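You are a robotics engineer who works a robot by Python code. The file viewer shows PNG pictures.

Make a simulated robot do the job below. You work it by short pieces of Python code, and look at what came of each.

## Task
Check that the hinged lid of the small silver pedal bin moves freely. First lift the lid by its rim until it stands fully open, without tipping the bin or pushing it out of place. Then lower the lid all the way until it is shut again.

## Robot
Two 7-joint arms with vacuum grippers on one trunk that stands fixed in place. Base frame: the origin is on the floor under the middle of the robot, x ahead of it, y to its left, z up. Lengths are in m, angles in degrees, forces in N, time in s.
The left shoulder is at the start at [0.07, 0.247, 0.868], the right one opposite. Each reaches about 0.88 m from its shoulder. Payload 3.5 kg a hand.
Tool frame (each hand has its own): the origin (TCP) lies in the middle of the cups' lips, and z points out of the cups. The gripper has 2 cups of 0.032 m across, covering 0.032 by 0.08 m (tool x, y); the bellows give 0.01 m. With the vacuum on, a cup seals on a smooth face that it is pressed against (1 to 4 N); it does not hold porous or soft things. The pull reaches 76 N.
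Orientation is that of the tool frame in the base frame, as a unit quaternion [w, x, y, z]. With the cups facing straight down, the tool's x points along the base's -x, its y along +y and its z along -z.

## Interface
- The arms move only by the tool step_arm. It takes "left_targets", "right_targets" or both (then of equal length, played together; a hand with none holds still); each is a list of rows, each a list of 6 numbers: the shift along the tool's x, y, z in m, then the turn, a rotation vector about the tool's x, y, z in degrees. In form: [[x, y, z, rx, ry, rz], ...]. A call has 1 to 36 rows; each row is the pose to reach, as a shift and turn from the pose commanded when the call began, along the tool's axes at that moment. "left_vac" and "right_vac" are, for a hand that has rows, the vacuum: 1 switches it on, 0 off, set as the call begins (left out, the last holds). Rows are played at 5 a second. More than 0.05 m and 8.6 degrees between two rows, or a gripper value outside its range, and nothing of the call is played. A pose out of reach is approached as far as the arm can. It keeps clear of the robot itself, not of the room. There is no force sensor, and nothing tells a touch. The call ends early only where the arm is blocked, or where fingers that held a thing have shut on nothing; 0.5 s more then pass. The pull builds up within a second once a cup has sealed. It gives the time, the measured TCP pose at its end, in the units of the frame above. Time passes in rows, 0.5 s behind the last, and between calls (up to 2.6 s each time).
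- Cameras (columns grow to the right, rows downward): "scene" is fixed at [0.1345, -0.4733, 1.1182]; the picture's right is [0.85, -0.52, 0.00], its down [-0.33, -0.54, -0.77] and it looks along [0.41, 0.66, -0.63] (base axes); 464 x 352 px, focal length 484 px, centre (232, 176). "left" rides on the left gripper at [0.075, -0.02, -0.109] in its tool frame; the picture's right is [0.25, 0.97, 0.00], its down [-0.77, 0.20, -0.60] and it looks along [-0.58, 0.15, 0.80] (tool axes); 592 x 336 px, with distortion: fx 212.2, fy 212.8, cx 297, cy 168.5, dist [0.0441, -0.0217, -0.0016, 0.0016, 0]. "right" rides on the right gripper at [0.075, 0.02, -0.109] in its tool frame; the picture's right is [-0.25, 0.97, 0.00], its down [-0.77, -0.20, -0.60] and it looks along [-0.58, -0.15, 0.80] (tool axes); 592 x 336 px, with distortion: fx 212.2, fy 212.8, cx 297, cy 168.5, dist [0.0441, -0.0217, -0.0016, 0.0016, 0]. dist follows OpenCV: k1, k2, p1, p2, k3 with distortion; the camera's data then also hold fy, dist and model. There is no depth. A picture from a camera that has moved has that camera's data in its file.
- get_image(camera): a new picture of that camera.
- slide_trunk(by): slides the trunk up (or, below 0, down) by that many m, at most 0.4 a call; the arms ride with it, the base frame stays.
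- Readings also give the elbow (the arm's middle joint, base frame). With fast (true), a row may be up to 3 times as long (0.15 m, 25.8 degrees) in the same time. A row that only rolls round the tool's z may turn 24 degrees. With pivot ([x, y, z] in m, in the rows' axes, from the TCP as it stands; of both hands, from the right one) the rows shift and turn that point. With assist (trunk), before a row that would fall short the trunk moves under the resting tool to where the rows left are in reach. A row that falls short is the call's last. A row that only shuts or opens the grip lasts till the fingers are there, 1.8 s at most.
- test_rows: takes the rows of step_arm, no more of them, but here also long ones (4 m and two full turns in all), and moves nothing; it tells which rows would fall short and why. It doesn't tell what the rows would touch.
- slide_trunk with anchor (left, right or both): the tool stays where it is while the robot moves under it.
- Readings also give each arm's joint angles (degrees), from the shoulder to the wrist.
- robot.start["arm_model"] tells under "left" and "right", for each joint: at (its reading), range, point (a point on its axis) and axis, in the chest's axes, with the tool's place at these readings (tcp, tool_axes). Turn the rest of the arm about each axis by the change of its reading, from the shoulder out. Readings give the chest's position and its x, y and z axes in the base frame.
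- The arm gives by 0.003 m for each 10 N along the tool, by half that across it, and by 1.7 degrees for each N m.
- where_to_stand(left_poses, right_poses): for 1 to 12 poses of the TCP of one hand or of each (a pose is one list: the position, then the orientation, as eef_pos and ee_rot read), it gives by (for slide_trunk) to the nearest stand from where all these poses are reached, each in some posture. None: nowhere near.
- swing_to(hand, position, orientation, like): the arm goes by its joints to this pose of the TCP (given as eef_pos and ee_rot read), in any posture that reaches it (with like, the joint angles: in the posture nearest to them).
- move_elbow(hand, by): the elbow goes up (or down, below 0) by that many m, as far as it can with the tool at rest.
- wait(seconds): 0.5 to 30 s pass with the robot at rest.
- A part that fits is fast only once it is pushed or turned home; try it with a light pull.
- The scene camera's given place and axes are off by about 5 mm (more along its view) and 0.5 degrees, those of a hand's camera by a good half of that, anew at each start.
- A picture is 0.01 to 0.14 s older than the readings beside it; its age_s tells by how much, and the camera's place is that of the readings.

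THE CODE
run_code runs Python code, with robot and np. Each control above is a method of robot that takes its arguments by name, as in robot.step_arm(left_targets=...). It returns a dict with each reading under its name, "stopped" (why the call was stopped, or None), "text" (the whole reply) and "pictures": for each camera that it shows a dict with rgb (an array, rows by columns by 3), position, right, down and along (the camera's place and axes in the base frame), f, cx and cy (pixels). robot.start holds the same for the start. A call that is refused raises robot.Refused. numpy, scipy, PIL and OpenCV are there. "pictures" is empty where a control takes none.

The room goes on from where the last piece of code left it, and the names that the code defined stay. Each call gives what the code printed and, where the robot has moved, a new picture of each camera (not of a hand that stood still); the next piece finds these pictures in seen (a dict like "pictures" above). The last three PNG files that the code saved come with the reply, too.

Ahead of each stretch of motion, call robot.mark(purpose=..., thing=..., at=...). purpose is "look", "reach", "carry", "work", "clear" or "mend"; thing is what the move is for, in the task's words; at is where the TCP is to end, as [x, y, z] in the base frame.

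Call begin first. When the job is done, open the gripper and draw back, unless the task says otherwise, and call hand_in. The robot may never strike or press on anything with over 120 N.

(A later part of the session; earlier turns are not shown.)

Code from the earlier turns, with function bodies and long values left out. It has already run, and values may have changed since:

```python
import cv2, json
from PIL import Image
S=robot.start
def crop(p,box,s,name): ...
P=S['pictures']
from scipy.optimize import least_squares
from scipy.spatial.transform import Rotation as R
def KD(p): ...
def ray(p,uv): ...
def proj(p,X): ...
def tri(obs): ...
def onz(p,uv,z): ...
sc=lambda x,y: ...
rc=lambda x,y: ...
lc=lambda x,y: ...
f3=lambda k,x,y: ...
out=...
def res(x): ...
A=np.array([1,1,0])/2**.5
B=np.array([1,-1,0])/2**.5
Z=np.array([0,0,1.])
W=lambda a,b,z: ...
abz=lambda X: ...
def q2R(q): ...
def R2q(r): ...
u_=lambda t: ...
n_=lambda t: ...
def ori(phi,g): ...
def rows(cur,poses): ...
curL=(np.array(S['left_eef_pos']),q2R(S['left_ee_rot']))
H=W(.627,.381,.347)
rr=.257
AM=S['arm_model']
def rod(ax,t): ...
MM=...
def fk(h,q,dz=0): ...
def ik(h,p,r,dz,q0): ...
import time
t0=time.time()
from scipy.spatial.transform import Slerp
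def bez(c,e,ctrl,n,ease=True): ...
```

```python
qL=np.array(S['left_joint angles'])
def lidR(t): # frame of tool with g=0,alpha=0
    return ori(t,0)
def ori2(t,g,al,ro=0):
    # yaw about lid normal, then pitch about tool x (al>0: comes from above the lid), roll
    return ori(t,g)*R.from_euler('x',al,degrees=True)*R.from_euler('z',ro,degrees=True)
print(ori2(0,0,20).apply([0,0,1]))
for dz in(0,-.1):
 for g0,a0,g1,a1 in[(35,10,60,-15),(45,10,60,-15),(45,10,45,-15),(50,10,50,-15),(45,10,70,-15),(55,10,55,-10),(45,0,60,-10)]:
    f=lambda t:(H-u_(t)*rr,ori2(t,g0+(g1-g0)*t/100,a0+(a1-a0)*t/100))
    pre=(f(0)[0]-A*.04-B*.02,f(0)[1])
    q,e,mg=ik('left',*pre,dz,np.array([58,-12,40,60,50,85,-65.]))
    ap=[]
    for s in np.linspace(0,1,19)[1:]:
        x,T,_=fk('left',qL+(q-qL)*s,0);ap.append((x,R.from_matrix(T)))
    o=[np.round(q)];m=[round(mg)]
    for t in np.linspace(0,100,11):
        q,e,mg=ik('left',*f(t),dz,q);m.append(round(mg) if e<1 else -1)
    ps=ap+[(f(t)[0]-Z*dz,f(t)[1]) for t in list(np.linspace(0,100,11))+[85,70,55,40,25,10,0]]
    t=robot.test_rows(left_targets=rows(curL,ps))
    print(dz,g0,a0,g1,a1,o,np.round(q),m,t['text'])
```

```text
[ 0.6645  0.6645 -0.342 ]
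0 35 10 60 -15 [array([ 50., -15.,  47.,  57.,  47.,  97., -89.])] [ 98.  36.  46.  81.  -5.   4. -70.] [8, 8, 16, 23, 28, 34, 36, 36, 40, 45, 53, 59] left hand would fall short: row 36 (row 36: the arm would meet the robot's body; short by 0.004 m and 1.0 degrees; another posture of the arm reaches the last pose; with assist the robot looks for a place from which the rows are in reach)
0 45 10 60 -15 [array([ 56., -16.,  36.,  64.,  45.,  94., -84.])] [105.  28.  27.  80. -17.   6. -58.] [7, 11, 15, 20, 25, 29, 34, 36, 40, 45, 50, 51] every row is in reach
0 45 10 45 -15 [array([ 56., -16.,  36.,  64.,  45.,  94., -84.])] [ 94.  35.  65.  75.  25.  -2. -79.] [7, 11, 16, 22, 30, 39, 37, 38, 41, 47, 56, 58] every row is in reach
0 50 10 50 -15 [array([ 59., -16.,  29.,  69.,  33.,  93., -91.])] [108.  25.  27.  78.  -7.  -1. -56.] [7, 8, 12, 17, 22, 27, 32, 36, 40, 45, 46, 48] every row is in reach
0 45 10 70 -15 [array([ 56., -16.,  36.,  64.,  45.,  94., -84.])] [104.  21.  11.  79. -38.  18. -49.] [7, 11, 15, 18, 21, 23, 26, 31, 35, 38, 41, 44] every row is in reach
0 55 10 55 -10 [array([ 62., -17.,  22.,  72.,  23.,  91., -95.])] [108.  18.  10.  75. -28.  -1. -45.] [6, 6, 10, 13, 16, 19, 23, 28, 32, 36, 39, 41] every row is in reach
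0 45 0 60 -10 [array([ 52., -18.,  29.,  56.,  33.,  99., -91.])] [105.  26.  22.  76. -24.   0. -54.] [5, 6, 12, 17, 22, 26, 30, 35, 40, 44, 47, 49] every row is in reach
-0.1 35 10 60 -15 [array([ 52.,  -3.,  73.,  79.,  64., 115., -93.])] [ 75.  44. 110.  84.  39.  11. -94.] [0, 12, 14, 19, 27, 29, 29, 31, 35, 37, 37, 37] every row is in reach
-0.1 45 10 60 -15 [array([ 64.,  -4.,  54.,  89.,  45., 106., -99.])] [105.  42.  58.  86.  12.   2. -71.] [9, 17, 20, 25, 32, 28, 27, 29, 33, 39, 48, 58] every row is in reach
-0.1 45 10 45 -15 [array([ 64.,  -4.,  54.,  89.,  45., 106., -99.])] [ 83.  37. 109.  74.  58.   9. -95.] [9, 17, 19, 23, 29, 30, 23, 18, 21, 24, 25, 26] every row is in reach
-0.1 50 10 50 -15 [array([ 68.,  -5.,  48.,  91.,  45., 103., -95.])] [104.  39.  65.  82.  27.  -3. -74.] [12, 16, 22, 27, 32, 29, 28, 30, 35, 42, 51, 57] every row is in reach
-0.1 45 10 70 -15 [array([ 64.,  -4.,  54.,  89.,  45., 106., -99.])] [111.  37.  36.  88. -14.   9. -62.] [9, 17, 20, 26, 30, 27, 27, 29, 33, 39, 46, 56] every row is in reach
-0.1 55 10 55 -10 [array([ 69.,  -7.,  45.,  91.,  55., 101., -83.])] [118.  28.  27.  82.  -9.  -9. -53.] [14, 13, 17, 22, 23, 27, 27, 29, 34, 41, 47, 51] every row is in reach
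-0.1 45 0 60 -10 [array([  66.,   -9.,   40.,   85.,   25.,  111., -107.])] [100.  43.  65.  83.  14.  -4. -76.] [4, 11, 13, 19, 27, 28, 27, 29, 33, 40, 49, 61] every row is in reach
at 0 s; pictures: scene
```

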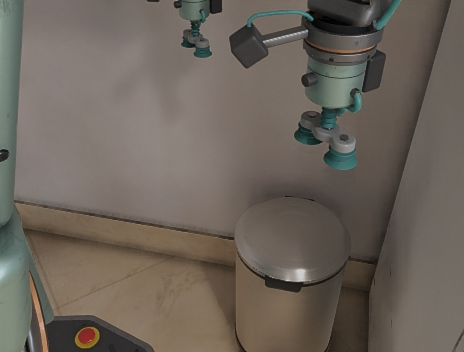

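```python
g0,a0,g1,a1=45,8,55,-15
f=lambda t:(H-u_(t)*rr-B*.005,ori2(t,g0+(g1-g0)*t/100,a0+(a1-a0)*t/100))
pre=(f(0)[0]-A*.04-B*.025+Z*.008,f(0)[1])
q,e,mg=ik('left',*pre,0,np.array([58,-12,40,60,50,85,-65.]));print(q,e,mg)
js=[]
for s in np.linspace(0,1,19)[1:]:
    x,T,pts=fk('left',qL+(q-qL)*s,0);js.append((x,R.from_matrix(T)))
    print(abz(x),abz(T[:,2]),'elb',abz(pts[3]))
n=20
def appr(ctrl,rc_,n=20):
    o=[];rv=(pre[1]*curL[1].inv()).as_rotvec()
    for i in range(1,n+1):
        s=i/n;s=.6*s+.4*(3*s*s-2*s**3)
        o.append(((1-s)**2*curL[0]+2*s*(1-s)*ctrl+s*s*pre[0],R.from_rotvec(2*s*(1-s)*rc_+s*s*rv)*curL[1]))
    return o
print((pre[1]*curL[1].inv()).as_rotvec(degrees=True),[(j[1]*curL[1].inv()).as_rotvec(degrees=True).round() for j in js[2::3]])
for ctrl in(W(.42,.28,.52),W(.45,.3,.5),W(.48,.3,.5)):
  for rc_ in([0,-50,0],[10,-60,-10],[0,-70,-20]):
    ap=appr(ctrl,np.radians(rc_))
    t=robot.test_rows(left_targets=rows(curL,ap+[f(t) for t in [0,10,25,40,55,70,85,100,85,70,55,40,25,10,0]]+[pre]))
    print(abz(ctrl),rc_,t['text'])
```

```text
[ 54.9656 -14.4447  38.2684  65.5023  49.2328  98.1179 -81.1703] 0.002522248753841251 8.555304667580875
[0.5568 0.2014 0.7179] [ 0.086   0.036  -0.9956] elb [0.3838 0.0264 1.1507]
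[0.5709 0.2284 0.6876] [ 0.1654  0.0771 -0.9832] elb [0.3971 0.0495 1.1287]
[0.5811 0.2546 0.657 ] [ 0.2386  0.1236 -0.9632] elb [0.4088 0.0709 1.1044]
[0.5873 0.2796 0.6266] [ 0.3048  0.1749 -0.9362] elb [0.4187 0.0905 1.0779]
[0.5892 0.3032 0.5965] [ 0.3635  0.2298 -0.9028] elb [0.4267 0.1082 1.0495]
[0.587  0.3248 0.567 ] [ 0.4149  0.2871 -0.8634] elb [0.4327 0.1238 1.0195]
[0.5807 0.3442 0.5386] [ 0.4592  0.345  -0.8186] elb [0.4365 0.1373 0.9883]
[0.5706 0.3609 0.5115] [ 0.4973  0.4021 -0.7688] elb [0.4382 0.1486 0.9561]
[0.5569 0.3747 0.4859] [ 0.5299  0.4568 -0.7145] elb [0.4376 0.1575 0.9233]
[0.5401 0.3852 0.4622] [ 0.5582  0.5075 -0.6564] elb [0.4347 0.1642 0.8902]
[0.5204 0.3924 0.4405] [ 0.583   0.5531 -0.5951] elb [0.4296 0.1685 0.8571]
[0.4983 0.3961 0.421 ] [ 0.6052  0.5928 -0.5313] elb [0.4222 0.1706 0.8243]
[0.4741 0.3963 0.4039] [ 0.6255  0.6259 -0.4658] elb [0.4126 0.1704 0.7922]
[0.448  0.3931 0.3892] [ 0.6442  0.6523 -0.3994] elb [0.4009 0.168  0.7611]
[0.4204 0.3867 0.3769] [ 0.6613  0.6723 -0.3328] elb [0.3872 0.1636 0.7312]
[0.3915 0.3773 0.3672] [ 0.6767  0.6862 -0.2668] elb [0.3716 0.1571 0.7029]
[0.3613 0.3653 0.3599] [ 0.6899  0.6952 -0.202 ] elb [0.3542 0.1489 0.6764]
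[0.33  0.351 0.355] [ 0.7002  0.7002 -0.1392] elb [0.3352 0.1389 0.6519]
[ 63.2681 -63.2681 -72.9288] [array([  7., -14., -16.]), array([ 14., -27., -32.]), array([ 22., -40., -46.]), array([ 32., -51., -58.]), array([ 46., -60., -66.]), array([ 63., -63., -73.])]
[0.42 0.28 0.52] [0, -50, 0] left hand would fall short: row 13, 14, 15, 16, 17, 18, 19, 20, 21, 22, 23, 35 (row 13: joint 2, 5 at its end (1 is at the shoulder); short by 0.009 m and 3.0 degrees; another posture of the arm reaches the last pose; with assist the robot looks for a place from which the rows are in reach)
[0.42 0.28 0.52] [10, -60, -10] left hand would fall short: row 12, 13, 14, 15, 16, 17, 18, 19, 20, 21, 22, 23, 35 (row 12: joint 2, 5 at its end (1 is at the shoulder); short by 0.013 m and 3.0 degrees; another posture of the arm reaches the last pose; with assist the robot looks for a place from which the rows are in reach)
[0.42 0.28 0.52] [0, -70, -20] left hand would fall short: row 12, 13, 14, 15, 16, 17, 18, 19, 20, 21, 22, 23, 35 (row 12: joint 2, 5 at its end (1 is at the shoulder); short by 0.014 m and 4.0 degrees; another posture of the arm reaches the last pose; with assist the robot looks for a place from which the rows are in reach)
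[0.45 0.3  0.5 ] [0, -50, 0] left hand would fall short: row 14, 15, 16, 17, 18, 19, 20, 21, 22, 23, 35 (row 14: joint 2, 5 at its end (1 is at the shoulder); short by 0.016 m and 6.0 degrees; another posture of the arm reaches the last pose; with assist the robot looks for a place from which the rows are in reach)
[0.45 0.3  0.5 ] [10, -60, -10] left hand would fall short: row 13, 14, 15, 16, 17, 18, 19, 20, 21, 22, 23, 35 (row 13: joint 2, 5 at its end (1 is at the shoulder); short by 0.023 m and 6.0 degrees; another posture of the arm reaches the last pose; with assist the robot looks for a place from which the rows are in reach)
[0.45 0.3  0.5 ] [0, -70, -20] left hand would fall short: row 13, 14, 15, 16, 17, 18, 19, 20, 21, 22, 35 (row 13: joint 2, 5 at its end (1 is at the shoulder); short by 0.017 m and 5.0 degrees; another posture of the arm reaches the last pose; with assist the robot looks for a place from which the rows are in reach)
[0.48 0.3  0.5 ] [0, -50, 0] left hand would fall short: row 14, 15, 16, 17, 18, 19, 20, 21, 22, 35 (row 14: joint 2, 5 at its end (1 is at the shoulder); short by 0.008 m and 3.0 degrees; another posture of the arm reaches the last pose; with assist the robot looks for a place from which the rows are in reach)
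[0.48 0.3  0.5 ] [10, -60, -10] left hand would fall short: row 13, 14, 15, 16, 17, 18, 19, 20, 21, 22, 23, 35 (row 13: joint 2, 5 at its end (1 is at the shoulder); short by 0.009 m and 3.0 degrees; another posture of the arm reaches the last pose; with assist the robot looks for a place from which the rows are in reach)
[0.48 0.3  0.5 ] [0, -70, -20] left hand would fall short: row 13, 14, 15, 16, 17, 18, 19, 20, 21, 22, 35 (row 13: joint 2, 5 at its end (1 is at the shoulder); short by 0.007 m and 2.0 degrees; another posture of the arm reaches the last pose; with assist the robot looks for a place from which the rows are in reach)
at 0 s; pictures: scene
```

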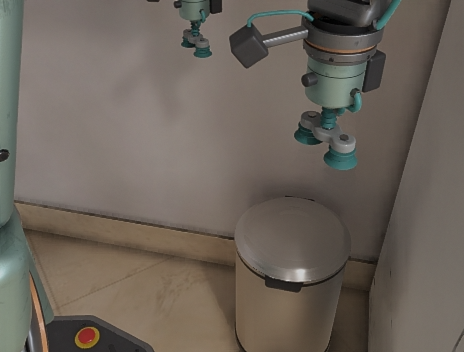

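```python
C0=W(.503,.381,0)
def clear(ps):
    m=9
    for p,r in ps:
        for q_,rad in[([0,.024,-.01],.019),([0,-.024,-.01],.019),([0,0,-.08],.045),([0,0,-.13],.05),([.075,-.02,-.115],.025),([0,0,-.19],.06)]:
            X=p+r.apply(q_);d=np.hypot(max(0,np.linalg.norm((X-C0)[:2])-.125),max(0,X[2]-.378))-rad
            d2=np.linalg.norm(np.maximum(0,np.abs(abz(X)-[.37,.381,.347])-[.012,.035,.003]))-rad
            m=min(m,d,d2)
    return m
for g0,a0 in[(45,12),(50,12),(55,12)]:
  g1,a1=55,-15
  pre=(f(0)[0]-A*.045-B*.02+Z*.008,f(0)[1])
  for dz in(0,-.1):
   for ctrl in(W(.34,.34,.50),W(.40,.38,.52),W(.45,.42,.55)):
    o=[]
    for rc_ in([0,-50,0],[15,-48,-55],[30,-30,-36],[40,-15,-40],[0,-10,-40],[60,-30,-40]):
      ap=appr(ctrl,np.radians(rc_))
      ps=[(p-Z*dz*min(1,(i+1)/10),r) for i,(p,r) in enumerate(ap+[f(t) for t in [0,10,25,40,55,70,85,100,85,70,55,40,25,10,0]]+[pre])]
      t=robot.test_rows(left_targets=rows(curL,ps))['text']
      o.append('ok' if 'every row' in t else t[32:60])
    print(g0,a0,dz,abz(ctrl),round(clear(ap),3),o)
```

```text
45 12 0 [0.34 0.34 0.5 ] 0.024 ['13, 14, 15, 16, 17, 18, 19, ', '14, 15, 16, 17, 18, 19, 20, ', '12, 13, 14, 15, 16, 17, 18, ', '12, 13, 14, 15, 16, 17, 18, ', '16, 17, 18, 19, 20, 21, 22 (', '10, 11, 12, 13, 14, 15, 16, ']
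45 12 0 [0.4  0.38 0.52] 0.016 ['14, 15, 16, 17, 18, 19, 20, ', '15, 16, 17, 18, 19, 20, 21, ', '14, 15, 16, 17, 18, 19, 20, ', '13, 14, 15, 16, 17, 18, 19, ', '17, 18, 19, 20, 21, 22 (row ', '11, 12, 13, 14, 15, 16, 17, ']
45 12 0 [0.45 0.42 0.55] 0.011 ['15, 16, 17, 18, 19, 20, 21, ', '17, 18, 19, 20, 21, 22 (row ', '15, 16, 17, 18, 19, 20, 21, ', '14, 15, 16, 17, 18, 19, 20, ', '17, 18, 19, 20, 21, 22 (row ', '11, 12, 13, 14, 15, 16, 17, ']
45 12 -0.1 [0.34 0.34 0.5 ] 0.024 ['13, 14, 15, 16, 17, 18, 19, ', '13, 14, 15, 16, 17, 18, 19, ', '12, 13, 14, 15, 16, 17, 18, ', '12, 13, 14, 15, 16, 17, 18, ', '15, 16, 17, 18, 19, 20, 21, ', '10, 11, 12, 13, 14, 15, 16, ']
45 12 -0.1 [0.4  0.38 0.52] 0.016 ['14, 15, 16, 17, 18, 19, 20, ', '14, 15, 16, 17, 18, 19, 20, ', '14, 15, 16, 17, 18, 19, 20, ', '13, 14, 15, 16, 17, 18, 19, ', '16, 17, 18, 19, 20, 21, 22, ', '11, 12, 13, 14, 15, 16, 17, ']
45 12 -0.1 [0.45 0.42 0.55] 0.011 ['15, 16, 17, 18, 19, 20, 21, ', '15, 16, 17, 18, 19, 20, 21, ', '14, 15, 16, 17, 18, 19, 20, ', '14, 15, 16, 17, 18, 19, 20, ', '16, 17, 18, 19, 20, 21, 22, ', '11, 12, 13, 14, 15, 16, 17, ']
50 12 0 [0.34 0.34 0.5 ] 0.023 ['13, 14, 15, 16, 17, 18, 19, ', '14, 15, 16, 17, 18, 19, 20, ', '13, 14, 15, 16, 17, 18, 19, ', '12, 13, 14, 15, 16, 17, 18, ', '17, 18, 19, 20, 21, 22 (row ', '10, 11, 12, 13, 14, 15, 16, ']
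50 12 0 [0.4  0.38 0.52] 0.016 ['15, 16, 17, 18, 19, 20, 21, ', '16, 17, 18, 19, 20, 21, 22 (', '14, 15, 16, 17, 18, 19, 20, ', '13, 14, 15, 16, 17, 18, 19, ', '17, 18, 19, 20, 21, 22 (row ', '11, 12, 13, 14, 15, 16, 17, ']
50 12 0 [0.45 0.42 0.55] 0.011 ['16, 17, 18, 19, 20, 21, 22 (', 'ok', '15, 16, 17, 18, 19, 20, 21 (', '15, 16, 17, 18, 19, 20, 21 (', '19 (row 19: the arm would me', '12, 13, 14, 15, 16, 17, 18, ']
50 12 -0.1 [0.34 0.34 0.5 ] 0.023 ['13, 14, 15, 16, 17, 18, 19, ', '14, 15, 16, 17, 18, 19, 20, ', '12, 13, 14, 15, 16, 17, 18, ', '12, 13, 14, 15, 16, 17, 18, ', '16, 17, 18, 19, 20, 21, 22, ', '10, 11, 12, 13, 14, 15, 16, ']
50 12 -0.1 [0.4  0.38 0.52] 0.016 ['14, 15, 16, 17, 18, 19, 20, ', '15, 16, 17, 18, 19, 20, 21, ', '14, 15, 16, 17, 18, 19, 20, ', '13, 14, 15, 16, 17, 18, 19, ', '16, 17, 18, 19, 20, 21, 22, ', '11, 12, 13, 14, 15, 16, 17, ']
50 12 -0.1 [0.45 0.42 0.55] 0.011 ['15, 16, 17, 18, 19, 20, 21, ', '16, 17, 18, 19, 20, 21, 22, ', '15, 16, 17, 18, 19, 20, 21, ', '14, 15, 16, 17, 18, 19, 20, ', '17, 18, 19, 20, 21, 22, 23, ', '12, 13, 14, 15, 16, 17, 18, ']
55 12 0 [0.34 0.34 0.5 ] 0.022 ['13, 14, 15, 16, 17, 18, 19, ', '14, 15, 16, 17, 18, 19, 20, ', '13, 14, 15, 16, 17, 18, 19, ', '12, 13, 14, 15, 16, 17, 18, ', '17, 18, 19, 20, 21 (row 17: ', '10, 11, 12, 13, 14, 15, 16, ']
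55 12 0 [0.4  0.38 0.52] 0.015 ['15, 16, 17, 18, 19, 20, 21, ', '20 (row 20: the arm would me', '14, 15, 16, 17, 18, 19, 20, ', '14, 15, 16, 17, 18, 19, 20, ', '20 (row 20: the arm would me', '11, 12, 13, 14, 15, 16, 17, ']
55 12 0 [0.45 0.42 0.55] 0.01 ['17, 18, 19, 20, 21, 22 (row ', 'ok', '16, 17, 18, 19, 20, 21, 22 (', '15, 16, 17, 18, 19, 20, 21 (', '21 (row 21: the arm would me', '12, 13, 14, 15, 16, 17, 18, ']
55 12 -0.1 [0.34 0.34 0.5 ] 0.022 ['13, 14, 15, 16, 17, 18, 19, ', '14, 15, 16, 17, 18, 19, 20, ', '13, 14, 15, 16, 17, 18, 19, ', '12, 13, 14, 15, 16, 17, 18, ', '16, 17, 18, 19, 20, 21, 22 (', '10, 11, 12, 13, 14, 15, 16, ']
55 12 -0.1 [0.4  0.38 0.52] 0.015 ['14, 15, 16, 17, 18, 19, 20, ', '15, 16, 17, 18, 19, 20, 21, ', '14, 15, 16, 17, 18, 19, 20, ', '14, 15, 16, 17, 18, 19, 20, ', '17, 18, 19, 20, 21, 22 (row ', '11, 12, 13, 14, 15, 16, 17, ']
55 12 -0.1 [0.45 0.42 0.55] 0.01 ['15, 16, 17, 18, 19, 20, 21, ', '16, 17, 18, 19, 20, 21, 22 (', '15, 16, 17, 18, 19, 20, 21, ', '15, 16, 17, 18, 19, 20, 21, ', '17, 18, 19, 20, 21, 22 (row ', '12, 13, 14, 15, 16, 17, 18, ']
at 0 s; pictures: scene
```

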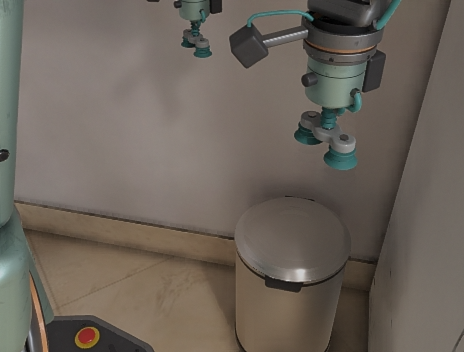

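```python
def jpath(q0,qm,q1,n=20):
    o=[]
    for i in range(1,n+1):
        s=i/n;s=.7*s+.3*(3*s*s-2*s**3)
        x,T,_=fk('left',(1-s)**2*q0+2*s*(1-s)*qm+s*s*q1);o.append((x,R.from_matrix(T)))
    return o
cand={}
for g0,a0 in[(45,12),(50,12),(55,12)]:
  g1,a1=55,-15
  pre=(f(0)[0]-A*.04-B*.02+Z*.008,f(0)[1])
  for q0_ in([58,-12,40,60,40,90,-85.],[55,-10,45,65,30,100,-100.]):
    q1,e,mg=ik('left',*pre,0,np.array(q0_))
    for ctrl in(W(.38,.35,.54),W(.42,.37,.56)):
      tg=[(1-s)**2*curL[0]+2*s*(1-s)*ctrl+s*s*pre[0] for s in [.7*s+.3*(3*s*s-2*s**3) for s in np.linspace(0,1,7)[1:]]]
      qc=(qL+q1)/2
      qm=least_squares(lambda qm:np.r_[np.ravel([p-t for (p,r),t in zip(jpath(qL,qm,q1,6),tg)])*1000,(qm-qc)*np.array([.5,1.5,.5,.5,1.5,1,1])],qc).x
      ap=jpath(qL,qm,q1)
      t=robot.test_rows(left_targets=rows(curL,ap+[f(t) for t in [0,10,25,40,55,70,85,100,85,70,55,40,25,10,0]]+[pre]))['text']
      k=len(cand);cand[k]=(ap,g0,a0)
      print(k,g0,a0,q1.round(),qm.round(),round(clear(ap[:-3]),3),round(clear(ap),3),t[:150])
```

```text
0 45 12 [ 58. -13.  39.  69.  43.  95. -88.] [130.   2.  37. 145.  20.  33. -45.] 0.022 0.011 every row is in reach
1 45 12 [ 58. -13.  39.  69.  43.  95. -88.] [131.   2.  36. 142.  20.  35. -45.] 0.015 0.008 every row is in reach
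2 45 12 [ 59. -12.  37.  72.  29.  95. -99.] [130.   3.  32. 146.  11.  36. -51.] 0.023 0.012 every row is in reach
3 45 12 [ 59. -12.  37.  72.  29.  95. -99.] [132.   3.  30. 143.  12.  38. -51.] 0.016 0.009 every row is in reach
4 50 12 [ 61. -14.  31.  74.  30.  93. -95.] [131.  -1.  34. 145.  13.  33. -49.] 0.021 0.011 every row is in reach
5 50 12 [ 61. -14.  31.  74.  30.  93. -95.] [133.  -1.  32. 141.  14.  35. -49.] 0.015 0.008 every row is in reach
6 50 12 [ 62. -13.  31.  75.  26.  93. -98.] [131.  -1.  32. 145.  11.  34. -50.] 0.021 0.011 every row is in reach
7 50 12 [ 62. -13.  31.  75.  26.  93. -98.] [133.  -1.  30. 142.  11.  36. -50.] 0.015 0.008 every row is in reach
8 55 12 [ 64. -16.  24.  77.  25.  91. -95.] [133.  -5.  33. 143.  11.  32. -49.] 0.02 0.01 every row is in reach
9 55 12 [ 64. -16.  24.  77.  25.  91. -95.] [134.  -5.  31. 140.  11.  34. -49.] 0.014 0.007 every row is in reach
10 55 12 [ 64. -15.  24.  77.  19.  91. -99.] [133.  -5.  31. 144.   8.  33. -51.] 0.02 0.01 every row is in reach
11 55 12 [ 64. -15.  24.  77.  19.  91. -99.] [134.  -5.  29. 141.   9.  35. -51.] 0.014 0.007 every row is in reach
at 0 s; pictures: scene
```

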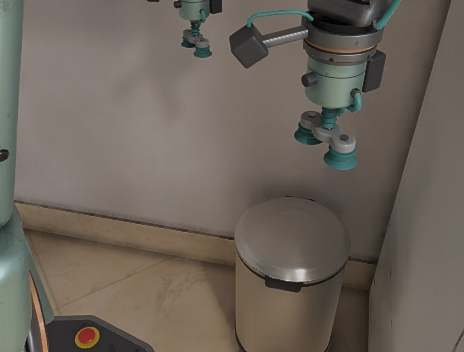

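```python
ap,g0,a0=cand[2]
def steps(cur,ps):
    al=[cur]+ps
    return max(np.linalg.norm(b[0]-a[0]) for a,b in zip(al,al[1:])),max(np.degrees((a[1].inv()*b[1]).magnitude()) for a,b in zip(al,al[1:]))
print(steps(curL,ap),[abz(p).round(3) for p,r in ap[12:]])
LOG=[]
def go(ps,**k):
    global curL,last
    last=robot.step_arm(left_targets=rows(curL,ps),**k)
    meas=(np.array(last['left_eef_pos']),q2R(last['left_ee_rot']))
    curL=ps[-1]
    print(last['text']);print('cmd',abz(curL[0]),'meas',abz(meas[0]),'rot err',(curL[1].inv()*meas[1]).as_rotvec(degrees=True))
    pics={c:robot.get_image(camera=c)['pictures'][c] for c in('scene','left','right')}
    LOG.append(dict(meas=meas,cmd=curL,pics=pics,q=last['left_joint angles']))
robot.mark(purpose='reach',thing='rim of the pedal bin lid',at=list(map(float,ap[15][0])))
go(ap[:16],left_vac=0)
```

```text
(np.float64(0.02880928763666213), np.float64(7.662423820180155)) [array([0.381, 0.36 , 0.481]), array([0.374, 0.372, 0.462]), array([0.366, 0.38 , 0.442]), array([0.36 , 0.383, 0.423]), array([0.353, 0.382, 0.404]), array([0.346, 0.376, 0.386]), array([0.338, 0.368, 0.369]), array([0.33 , 0.356, 0.355])]
clock: 3.8
left_eef_pos: [0.5244, -0.017, 0.4249]
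left_ee_rot: [0.465, 0.564, 0.638, 0.242]
left_joint angles: [83.7, -13.2, 31.2, 93.2, 36.4, 72.1, -65.1]
left_elbow: [0.4077, 0.1492, 0.8039]
right_eef_pos: [0.4244, -0.1744, 0.825]
right_ee_rot: [0.0, 0.001, 1.0, 0.0]
right_joint angles: [168.9, 3.1, 17.0, 121.8, 9.3, -48.0, 9.3]
right_elbow: [0.1694, -0.2586, 1.2121]
left joints allow a turn about the tool's z of: [130.0, -360.0]
trunk travel left (down, up): [-0.364, 0.476]
chest position: [-0.0001, 0.0011, 0.868]
chest axes: [[1.0, 0.0, 0.0], [0.0, 1.0, 0.0001], [0.0, -0.0001, 1.0]]
cmd [0.3597 0.3831 0.4228] meas [0.3588 0.3828 0.4249] rot err [ 0.001  -0.3334  0.1601]
at 4 s; pictures: scene, left
```

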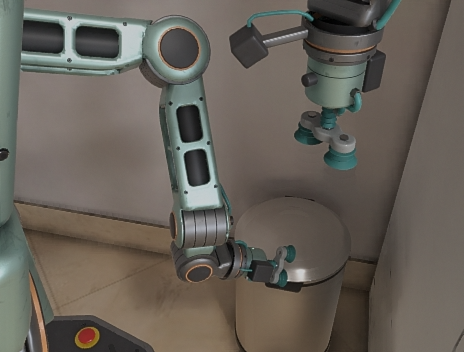

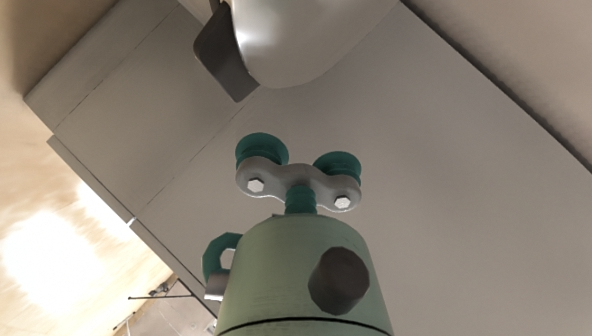

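```python
L1=LOG[-1]['pics']
print({a:b for a,b in L1['left'].items() if a!='rgb'})
print(robot.get_image(camera='left')['text'])
crop(L1['left'],(170,0,350,120),7,'a.png')
crop(L1['right'],(300,0,500,170),5,'b.png')
print(proj(L1['left'],np.array([[0.5006, 0.0084, 0.3482],[ 0.5486, -0.0406,  0.3463]])))
```

```text
{'position': array([0.4259, 0.0711, 0.4344]), 'right': array([0.4945, 0.4771, 0.7265]), 'down': array([-0.4766, -0.5501,  0.6857]), 'along': array([ 0.7268, -0.6854, -0.0446]), 'f': 212.2, 'cx': 297.0, 'cy': 168.5, 'fy': 212.8, 'dist': array([ 0.0441, -0.0217, -0.0016,  0.0016,  0.    ]), 'model': 'radial', 'age_s': 0.046}
taken
[[178.2328  39.0367]
 [225.6325  95.7376]]
at 4 s; pictures: a.png, b.png
```

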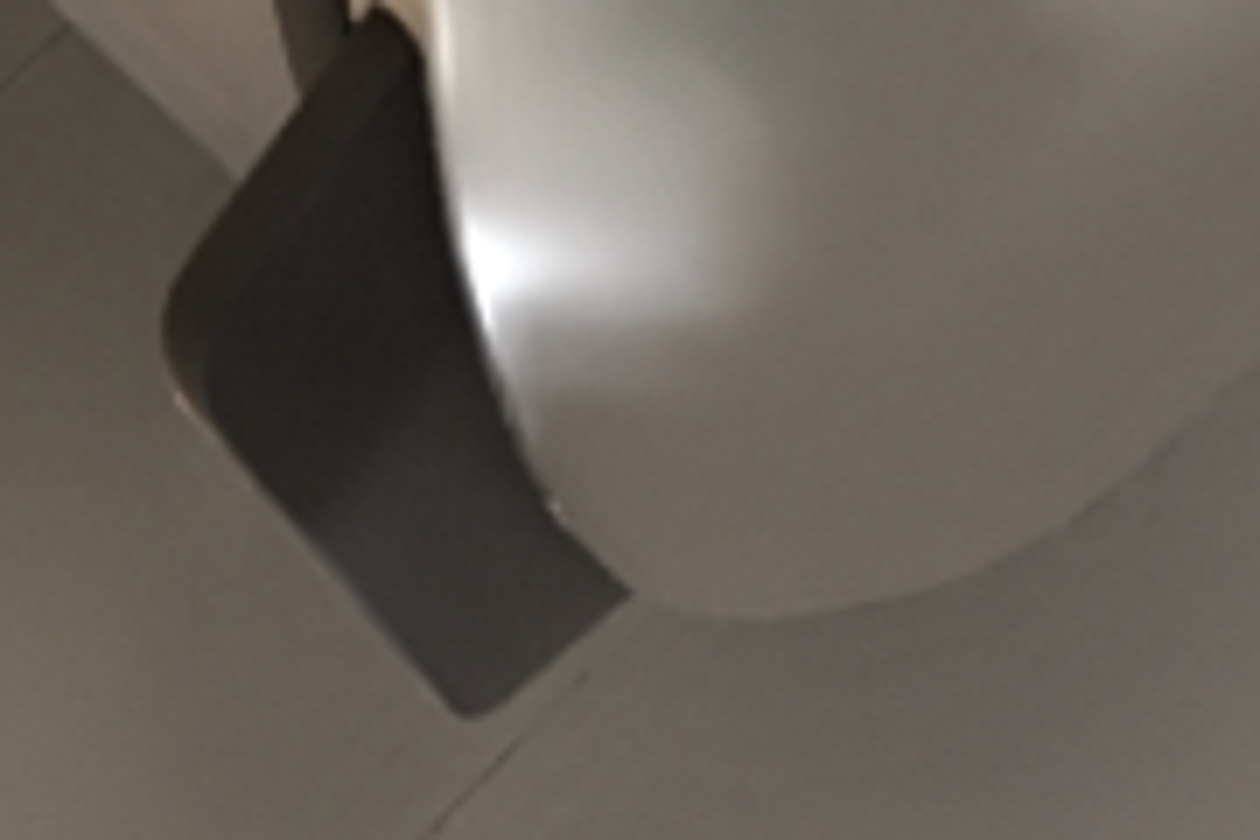

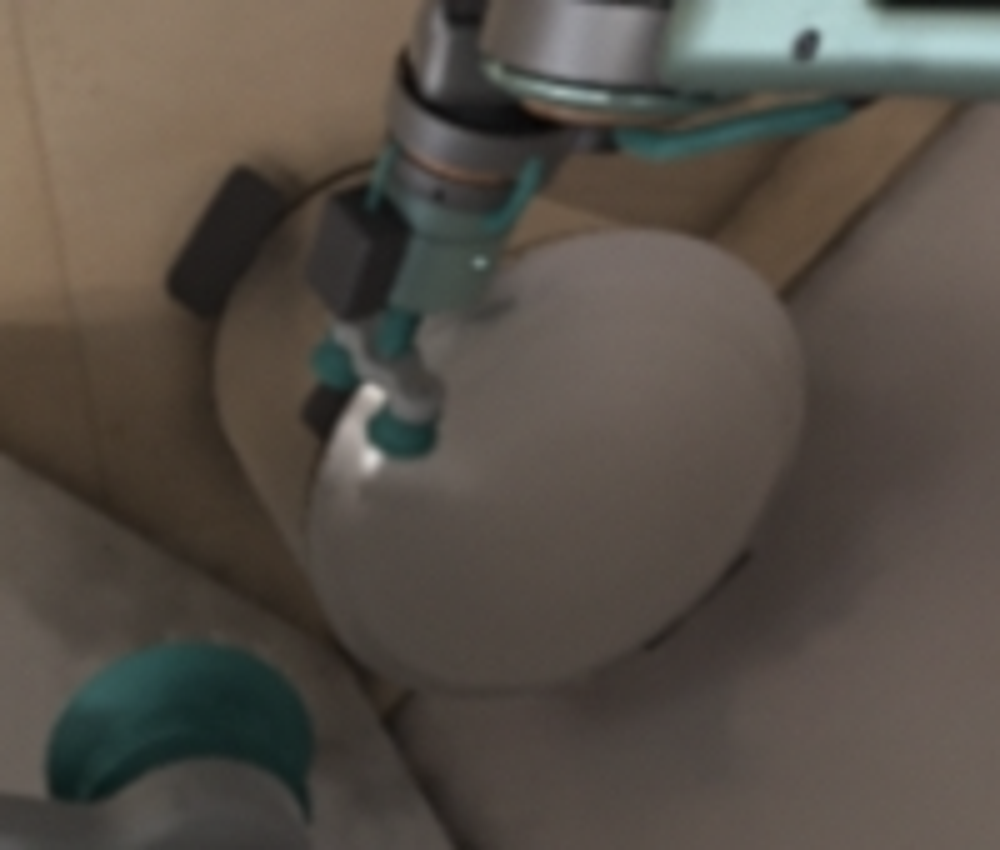

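```python
l1=lambda x,y:(L1['left'],np.array([170+x/7-.5,y/7-.5]))
for nm,ob in dict(tabL=[l1(160,340),lc(245,65),rc(350,286),sc(330,636)],tabR=[l1(468,732),lc(106,188),rc(236,438),sc(540,680)],rootR=[l1(633,592),lc(160,275),rc(273,468),sc(560,615)],rootL=[l1(410,30),lc(320,138),rc(397,310),sc(333,570)]).items():
    for o in(ob[:2],ob):
        X,e=tri(o);print(nm,abz(X),e)
```

```text
tabL [0.3614 0.3435 0.3593] [array([ 0.2, -1.2]), array([-0.3, -0.2])]
tabL [0.3598 0.3484 0.3518] [array([-8.4, -3.1]), array([-0.9,  0.4]), array([-1.,  2.]), array([-2. , -1.4])]
tabR [0.3605 0.4077 0.3609] [array([ 0.3, -0.9]), array([-0.4, -0.3])]
tabR [0.3584 0.4162 0.3524] [array([-6. , -2.5]), array([-1.8,  0.8]), array([-0.9,  1.7]), array([-2.7, -1.8])]
rootR [0.385  0.414  0.3603] [array([ 0.4, -1.2]), array([-0.6, -0.3])]
rootR [0.3831 0.4191 0.3542] [array([-5.7, -1.8]), array([-1.5, -0.3]), array([-0.4,  2.7]), array([-2.9, -1.2])]
rootL [0.3855 0.3382 0.3606] [array([ 0.2, -3.9]), array([-0.8, -0.3])]
rootL [0.3846 0.3441 0.3524] [array([-9.8, -3.3]), array([-1.5,  0.8]), array([-0.,  2.]), array([-2.3, -0.7])]
at 4 s; pictures: none, as the robot has not moved
```

```python
H=W(.627,.377,.357);rr=.255
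g1,a1=55,-15
pre=(f(0)[0]-A*.035-B*.015+Z*.004,f(0)[1])
ps=bez(curL,pre,W(.338,.370,.385),5)
print(steps(curL,ps))
t=robot.test_rows(left_targets=rows(curL,ps+[f(t) for t in [0,10,25,40,55,70,85,100,85,70,55,40,25,10,0]]+[pre]))['text'];print(t)
if 'every row' in t:
    robot.mark(purpose='reach',thing='rim of the pedal bin lid',at=list(map(float,pre[0])))
    go(ps)
    L2=LOG[-1]['pics'];crop(L2['left'],(190,0,430,220),5,'a.png')
```

```text
(np.float64(0.017933480280589213), np.float64(6.337403372938968))
every row is in reach
clock: 5.2
left_eef_pos: [0.4924, -0.0133, 0.3624]
left_ee_rot: [0.445, 0.551, 0.549, 0.443]
left_joint angles: [57.8, -13.6, 40.5, 68.6, 54.0, 94.1, -78.4]
left_elbow: [0.3448, 0.143, 0.6646]
right_eef_pos: [0.4245, -0.1744, 0.825]
right_ee_rot: [0.0, 0.001, 1.0, 0.0]
right_joint angles: [168.9, 3.1, 17.0, 121.8, 9.3, -48.0, 9.3]
right_elbow: [0.1694, -0.2586, 1.2121]
left joints allow a turn about the tool's z of: [50.0, -360.0]
trunk travel left (down, up): [-0.364, 0.476]
chest position: [0.0, 0.0012, 0.868]
chest axes: [[1.0, 0.0, -0.0001], [0.0, 1.0, 0.0001], [0.0001, -0.0001, 1.0]]
cmd [0.337 0.357 0.361] meas [0.3388 0.3576 0.3624] rot err [ 0.174 -0.228  0.024]
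at 5 s; pictures: scene, left, a.png
```

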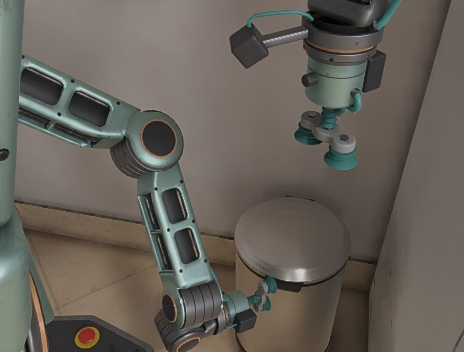

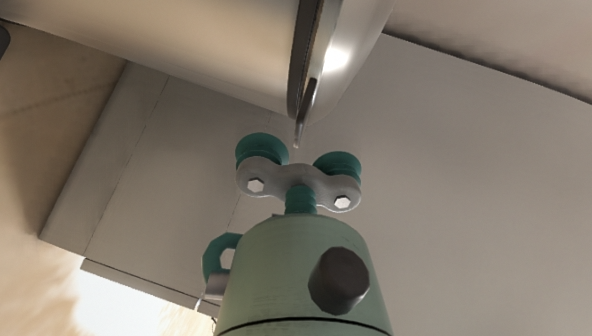

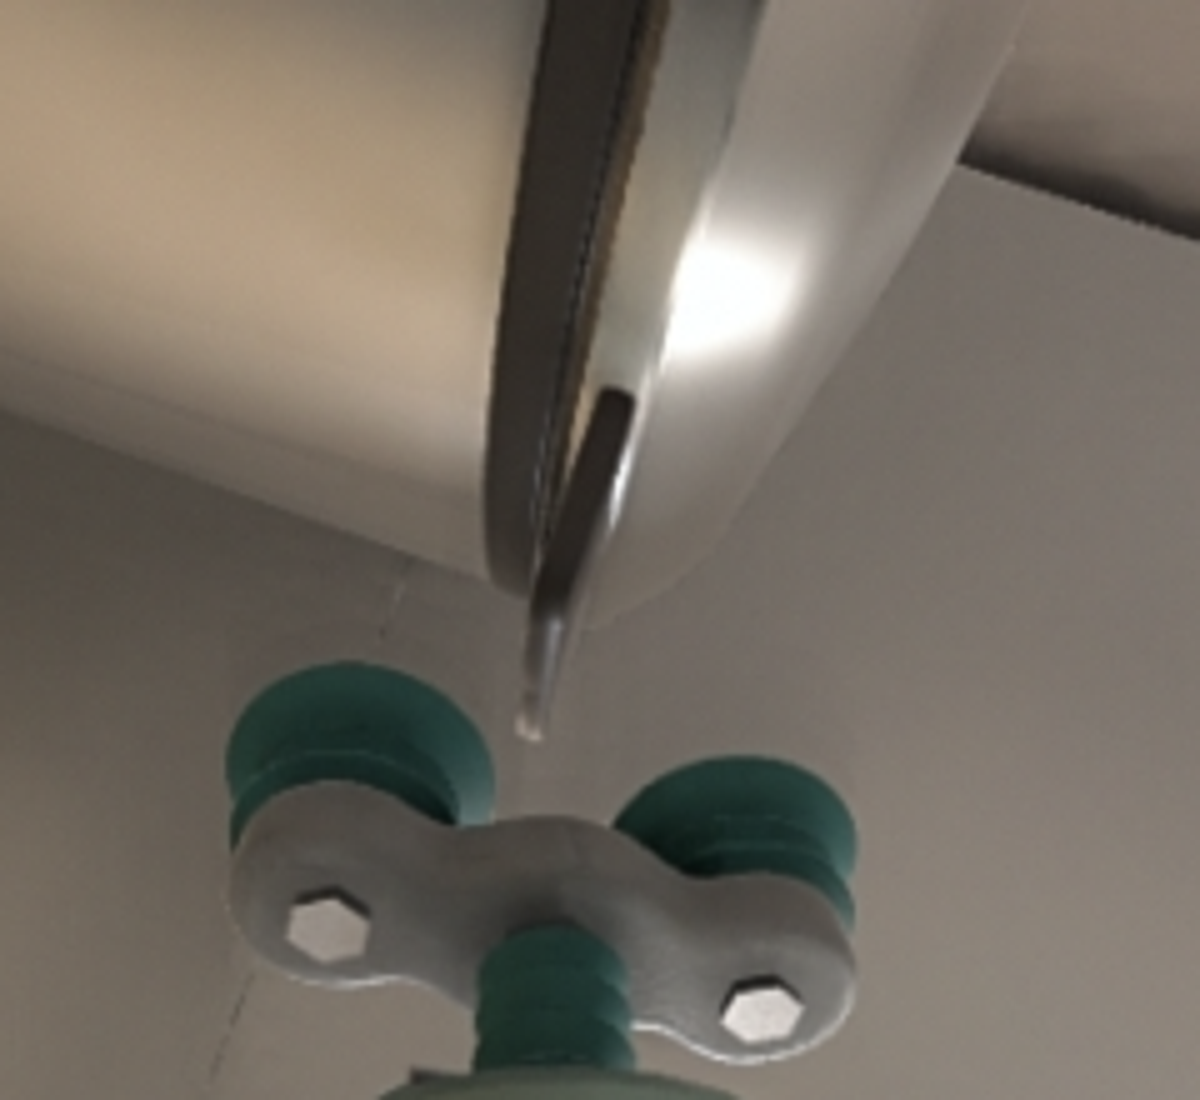

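```python
l2=lambda x,y:(L2['left'],np.array([190+x/5-.5,y/5-.5]))
def adj(p,o):
    Rm=np.stack([p['right'],p['down'],p['along']],1);q=dict(p)
    q['position']=p['position']+Rm@o[:3];Rn=Rm@R.from_rotvec(o[3:]).as_matrix()
    q['right'],q['down'],q['along']=Rn.T;return q
def hull_d(p,X,uvs):
    h=cv2.convexHull(proj(p,X).astype(np.float32),returnPoints=False)[:,0];V=proj(p,X)[h]
    E=np.roll(V,-1,0)-V;N=np.stack([E[:,1],-E[:,0]],1)/np.linalg.norm(E,axis=1)[:,None]
    if ((V.mean(0)-V[0])@N[0])>0:N=-N
    return np.array([(((uv-V)*N).sum(1)).max() for uv in uvs])
th=np.linspace(0,2*np.pi,120,endpoint=False)
def cup(pose,s):return pose[0]+pose[1].apply(np.stack([.016*np.cos(th),s*.024+.016*np.sin(th),0*th],1))
def model(x):
    ca,cb,psi,Rl,zt,tip,wd,hb,hz,hw=x[:10]
    c=W(ca,cb,0);a=A*np.cos(psi)-B*np.sin(psi);b=B*np.cos(psi)+A*np.sin(psi)
    L=lambda u,v,z:c+np.outer(u,a)+np.outer(v,b)+np.outer(z+0*np.array(u),Z)
    lid=np.vstack([L(r*np.cos(th),r*np.sin(th),z) for r,z in[(Rl,zt-.004),(Rl,zt+.004),(Rl-.012,zt+.013)]])
    rc_=.006
    tab=np.vstack([L(-tip+rc_+rc_*np.cos(th[::5]),s*(wd-rc_)+rc_*np.sin(th[::5]),zt+dz) for s in(-1,1) for dz in(-.0017,.0017)]+[L([-.11]*2,[-wd,wd],zt+dz) for dz in(-.0017,.0017)])
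    root=L([-np.sqrt(Rl**2-wd**2)]*2,[-wd,wd],zt)
    hin=L([hb]*2,[-hw,hw],hz)
    return lid,tab,root,hin
uv=lambda fn,l:[fn(*q)[1] for q in l]
tabobs=[('left',P['left'],uv(lc,[(280,97),(305,123),(215,88),(170,128),(130,170),(125,222),(148,258)])),
('right',P['right'],uv(rc,[(375,300),(325,315),(290,365),(255,415),(255,455)])),
('scene',P['scene'],uv(sc,[(331,595),(330,620),(365,646),(440,661),(510,675),(552,645)])),
('left',L1['left'],uv(l1,[(300,95),(240,183),(185,268),(162,330),(200,430),(300,543),(430,692),(470,720),(530,678),(600,618)])),
('left',L2['left'],uv(l2,[(575,458),(550,535),(530,610),(521,700),(530,741),(552,680),(610,530)]))]
lidobs=[(k,P[k],out[k]) for k in out]
cupobs=[(-1,uv(l2,[(226,770),(245,710),(290,674),(350,661),(420,678),(470,720),(495,785)])),(1,uv(l2,[(620,818),(660,778),(745,755),(810,770),(845,800),(858,845)]))]
def res(x):
    O=dict(left=x[10:16],right=x[16:22],scene=x[22:28]);lid,tab,root,hin=model(x);r=[]
    for k,p,u in tabobs:r.append(hull_d(adj(p,O[k]),tab,u))
    for k,p,u in lidobs:r.append(hull_d(adj(p,O[k]),lid,u))
    for s,u in cupobs:r.append(hull_d(adj(L2['left'],O['left']),cup(LOG[1]['meas'],s),u))
    for k,(p,u),X in[('scene',sc(452,97),hin[0]),('scene',sc(627,122),hin[1]),('right',rc(780,603),hin[0]),('right',rc(657,720),hin[1]),('left',lc(762,752),hin[0]),('left',l1(633,592),root[1]),('left',l1(380,10),root[0]),('left',l2(618,388),root[0])]:
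        r.append(proj(adj(p,O[k]),X)[0]-u)
    r.append(.4*x[10:22]/np.tile([.003]*3+[.005]*3,2));r.append(.4*x[22:]/np.array([.005,.005,.008]+[.009]*3))
    return np.concatenate(r)
x0=np.r_[.503,.379,0,.122,.358,.143,.035,.13,.358,.035,np.zeros(18)]
s=least_squares(res,x0,x_scale=.003,diff_step=None,loss='soft_l1');X_=s.x
print(X_[:10],'\n',X_[10:].reshape(3,6),'\n',s.fun.round(1))
OFF=dict(left=X_[10:16],right=X_[16:22],scene=X_[22:28])
print('tip a',X_[0]-X_[5],'lid edge',X_[0]-X_[3],'hinge back',X_[0]+X_[7])
PA={k:adj(P[k],OFF[k]) for k in P}
g3=lambda k,x,y,z:abz(onz(PA[k],np.array([x/3-.5,y/3-.5]),z)).round(3)
print('foot',[g3('scene',x,y,0) for x,y in[(75,688),(700,797),(1105,872)]],[g3('left',x,y,0) for x,y in[(805,315),(1318,0)]])
for z in(.1,.11,.12):print(z,[g3('scene',x,y,z) for x,y in[(50,600),(700,708),(1130,785)]],[g3('left',x,y,z) for x,y in[(790,358),(1410,0)]])
```

```text
[ 0.5067  0.3835 -0.0023  0.1242  0.3529  0.1446  0.0369  0.1219  0.357
  0.0343] 
 [[-0.0008 -0.0056  0.0021 -0.0124 -0.0016 -0.0071]
 [-0.0011  0.0025 -0.0014 -0.0088 -0.0007  0.0041]
 [-0.0031 -0.0054  0.0085 -0.0017  0.0022  0.0056]] 
 [-0.5  0.3 -0.3 -0.2 -0.9 -1.2 -0.2 -1.3 -0.1 -0.4 -0.6 -0.1 -0.2 -0.9
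 -0.1  0.1  0.3 -0.1  0.6 -2.  -4.7 -3.6  1.   0.7  0.4 -0.5 -0.6  0.6
  0.7  0.2 -0.1  0.4  0.8 -1.6  0.4  0.5  0.2 -0.1 -0.1  0.2  0.6  0.5
 -0.7 -0.5 -0.   0.4  0.6  0.   0.2 -0.2 -0.3 -0.1 -0.8 -0.6  0.   0.4
  0.7  0.8  0.4 -0.1 -0.4  0.1  1.   1.6  0.6 -0.7 -1.7  0.4 -0.2  0.8
 -0.  -0.1  0.1  0.1 -0.1  0.4 -0.1  0.1 -0.1 -0.1  0.1  0.2 -0.2 -0.2
 -0.2  0.1  0.3 -0.5 -0.1 -0.6 -0.1  0.5 -1.  -4.1  3.5  3.  -0.6  2.4
 -0.1 -0.7  0.3 -1.  -0.1 -0.6 -0.2  0.3 -0.2 -0.7 -0.1  0.3 -0.2 -0.4
  0.4 -0.1  0.1  0.2]
tip a 0.3620043248248578 lid edge 0.3824493430378175 hinge back 0.6285284241557207
foot [array([ 0.684, -0.478,  0.   ]), array([0.688, 0.209, 0.   ]), array([0.686, 0.602, 0.   ])] [array([0.693, 0.408, 0.   ]), array([ 0.689, -0.238,  0.   ])]
0.1 [array([ 0.712, -0.493,  0.1  ]), array([0.713, 0.204, 0.1  ]), array([0.708, 0.606, 0.1  ])] [array([0.702, 0.424, 0.1  ]), array([ 0.705, -0.266,  0.1  ])]
0.11 [array([ 0.703, -0.484,  0.11 ]), array([0.704, 0.206, 0.11 ]), array([0.698, 0.605, 0.11 ])] [array([0.699, 0.42 , 0.11 ]), array([ 0.702, -0.261,  0.11 ])]
0.12 [array([ 0.693, -0.475,  0.12 ]), array([0.695, 0.208, 0.12 ]), array([0.689, 0.603, 0.12 ])] [array([0.696, 0.417, 0.12 ]), array([ 0.698, -0.256,  0.12 ])]
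at 5 s; pictures: none, as the robot has not moved
```

```python
def model(x):
    ca,cb,psi,Rl,zt,tip,wd,hb,hz,hw=x[:10];w2,rc_,t2,zl=x[28:32]
    c=W(ca,cb,0);a=A*np.cos(psi)-B*np.sin(psi);b=B*np.cos(psi)+A*np.sin(psi)
    L=lambda u,v,z:c+np.outer(u,a)+np.outer(v,b)+np.outer(z+0*np.array(u),Z)
    lid=np.vstack([L(r*np.cos(th),r*np.sin(th),z) for r,z in[(Rl,zt-.003),(Rl,zt+zl),(Rl-.014,zt+zl+.01)]])
    ur=-np.sqrt(Rl**2-wd**2)
    tab=np.vstack([L(-tip+rc_+rc_*np.cos(th[::5]),s*(w2-rc_)+rc_*np.sin(th[::5]),zt+dz) for s in(-1,1) for dz in(-t2,t2)]+[L([ur]*2,[-wd,wd],zt+dz) for dz in(-t2,t2)])
    root=L([ur]*2,[-wd,wd],zt);root[1]+=Z*t2
    hin=L([hb]*2,[-hw,hw],hz)
    return lid,tab,root,hin
def res(x):
    O=dict(left=x[10:16],right=x[16:22],scene=x[22:28]);lid,tab,root,hin=model(x);r=[]
    for k,p,u in tabobs:r.append(hull_d(adj(p,O[k]),tab,u))
    for k,p,u in lidobs:r.append(hull_d(adj(p,O[k]),lid,u))
    for s,u in cupobs:r.append(hull_d(adj(L2['left'],O['left']),cup(LOG[1]['meas'],s),u))
    for k,(p,u),X in[('scene',sc(452,97),hin[0]),('scene',sc(627,122),hin[1]),('right',rc(780,603),hin[0]),('right',rc(657,720),hin[1]),('left',lc(762,752),hin[0]),('left',l1(633,592),root[1]),('left',l1(380,10),root[0]),('left',l2(618,388),root[0])]:
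        r.append(proj(adj(p,O[k]),X)[0]-u)
    r.append(.5*x[10:22]/np.tile([.003]*3+[.005]*3,2));r.append(.5*x[22:28]/np.array([.005,.005,.008]+[.009]*3));r.append([(x[31]-.004)/.001])
    return np.concatenate(r)
s=least_squares(res,np.r_[x0,.033,.006,.0017,.004],x_scale=.003,loss='soft_l1');X_=s.x
print(X_[:10],X_[28:],'\n',X_[10:28].reshape(3,6),'\n',s.fun.round(1))
print('sd',np.sqrt(np.diag(np.linalg.inv(s.jac.T@s.jac)))[:10]*.5)
OFF=dict(left=X_[10:16],right=X_[16:22],scene=X_[22:28])
print('tip a',X_[0]-X_[5],'lid edge',X_[0]-X_[3],'hinge back',X_[0]+X_[7])
PA={k:adj(P[k],OFF[k]) for k in P}
print('foot',[g3('scene',x,y,0) for x,y in[(75,688),(700,797),(1105,872)]],[g3('left',x,y,0) for x,y in[(805,315),(1318,0)]])
for z in(.1,.11,.12):print(z,[g3('scene',x,y,z) for x,y in[(50,600),(700,708),(1130,785)]],[g3('left',x,y,z) for x,y in[(790,358),(1410,0)]])
```

```text
[ 0.5049  0.383  -0.0007  0.1242  0.3529  0.1435  0.0394  0.1223  0.3569
  0.0343] [0.0336 0.0062 0.0018 0.004 ] 
 [[-0.0008 -0.0051  0.002  -0.0089 -0.0016 -0.0084]
 [-0.001   0.0023 -0.0009 -0.0074 -0.0011  0.0032]
 [-0.0009 -0.0043  0.01   -0.0019 -0.0005  0.0024]] 
 [ 0.2 -0.2  0.1  0.3 -0.4 -0.2 -0.5 -0.7 -0.  -0.2 -0.5  0.4 -0.4  0.2
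 -0.   0.1  0.2  0.5 -0.6  0.1  0.3 -0.6  0.  -0.2 -0.2  0.4  0.2 -0.3
  0.6  0.5 -0.2  0.1  1.  -1.9  1.5  0.3  0.  -0.1 -0.1  0.3  0.7  0.6
 -0.6 -0.5 -0.1  0.3  0.5  0.   0.3 -0.1 -0.3 -0.1 -0.9 -0.7 -0.2  0.2
  0.4  0.5  0.  -0.4 -0.6 -0.   0.9  1.6  0.6 -0.6 -1.5  0.6  0.   1.
  0.  -0.2  0.1  0.  -0.2  0.4 -0.1  0.1 -0.1 -0.   0.2  0.3 -0.2 -0.2
 -0.2  0.1  0.3 -0.5 -0.  -0.6 -0.2  0.4  0.6 -0.1  0.3 -0.2 -0.5  1.4
 -0.1 -0.9  0.3 -0.9 -0.2 -0.8 -0.2  0.4 -0.1 -0.7 -0.1  0.3 -0.1 -0.4
  0.6 -0.1 -0.   0.1  0. ]
sd [0.0005 0.0008 0.004  0.0004 0.0002 0.0004 0.0003 0.0016 0.0021 0.0006]
tip a 0.36139760193009474 lid edge 0.38068427610640787 hinge back 0.627222407753396
foot [array([ 0.68 , -0.477,  0.   ]), array([0.687, 0.209, 0.   ]), array([0.686, 0.6  , 0.   ])] [array([ 0.69 ,  0.407, -0.   ]), array([ 0.686, -0.239,  0.   ])]
0.1 [array([ 0.707, -0.492,  0.1  ]), array([0.712, 0.203, 0.1  ]), array([0.708, 0.605, 0.1  ])] [array([0.7  , 0.423, 0.1  ]), array([ 0.702, -0.267,  0.1  ])]
0.11 [array([ 0.697, -0.483,  0.11 ]), array([0.702, 0.205, 0.11 ]), array([0.698, 0.603, 0.11 ])] [array([0.697, 0.419, 0.11 ]), array([ 0.699, -0.262,  0.11 ])]
0.12 [array([ 0.688, -0.474,  0.12 ]), array([0.693, 0.208, 0.12 ]), array([0.689, 0.601, 0.12 ])] [array([0.694, 0.415, 0.12 ]), array([ 0.696, -0.257,  0.12 ])]
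at 5 s; pictures: none, as the robot has not moved
```

```python
from PIL import ImageDraw
def overlay(p,box,s,curves,name):
    im=Image.fromarray(p['rgb']).crop(box);im=im.resize((im.width*s,im.height*s),Image.BICUBIC);d=ImageDraw.Draw(im)
    for X,c in curves:
        for u in (proj(p,X)+.5-box[:2])*s:d.ellipse([u[0]-1,u[1]-1,u[0]+1,u[1]+1],fill=c)
    im.save(name)
pR=(np.array(S['right_eef_pos']),q2R(S['right_ee_rot']))
circ=lambda pose,y,r,z:pose[0]+pose[1].apply(np.stack([r*np.cos(th),y+r*np.sin(th),z+0*th],1))[::2]
pl=adj(L2['left'],OFF['left']);m=LOG[1]['meas']
for y,q in((-.024,(329,930)),(.024,(762,1014))):
    o,d=ray(pl,l2(*q)[1]);o=m[1].inv().apply(o-m[0]);d=m[1].inv().apply(d);print(o+d*(-o[0]/d[0]))
cv=lambda pose:[(circ(pose,y,.016,0),'red') for y in(-.024,.024)]+[(circ(pose,y,.0105,-.016),'yellow') for y in(-.024,0,.024)]+[(circ(pose,y,.0105,-.026),'blue') for y in(-.024,0,.024)]
overlay(PA['scene'],(280,90,370,180),11,cv(pR),'a.png')
overlay(pl,(220,120,380,230),7,cv(m),'b.png')
```

```text
[ 0.     -0.0238 -0.0274]
[ 0.      0.0237 -0.0272]
at 5 s; pictures: a.png, b.png
```

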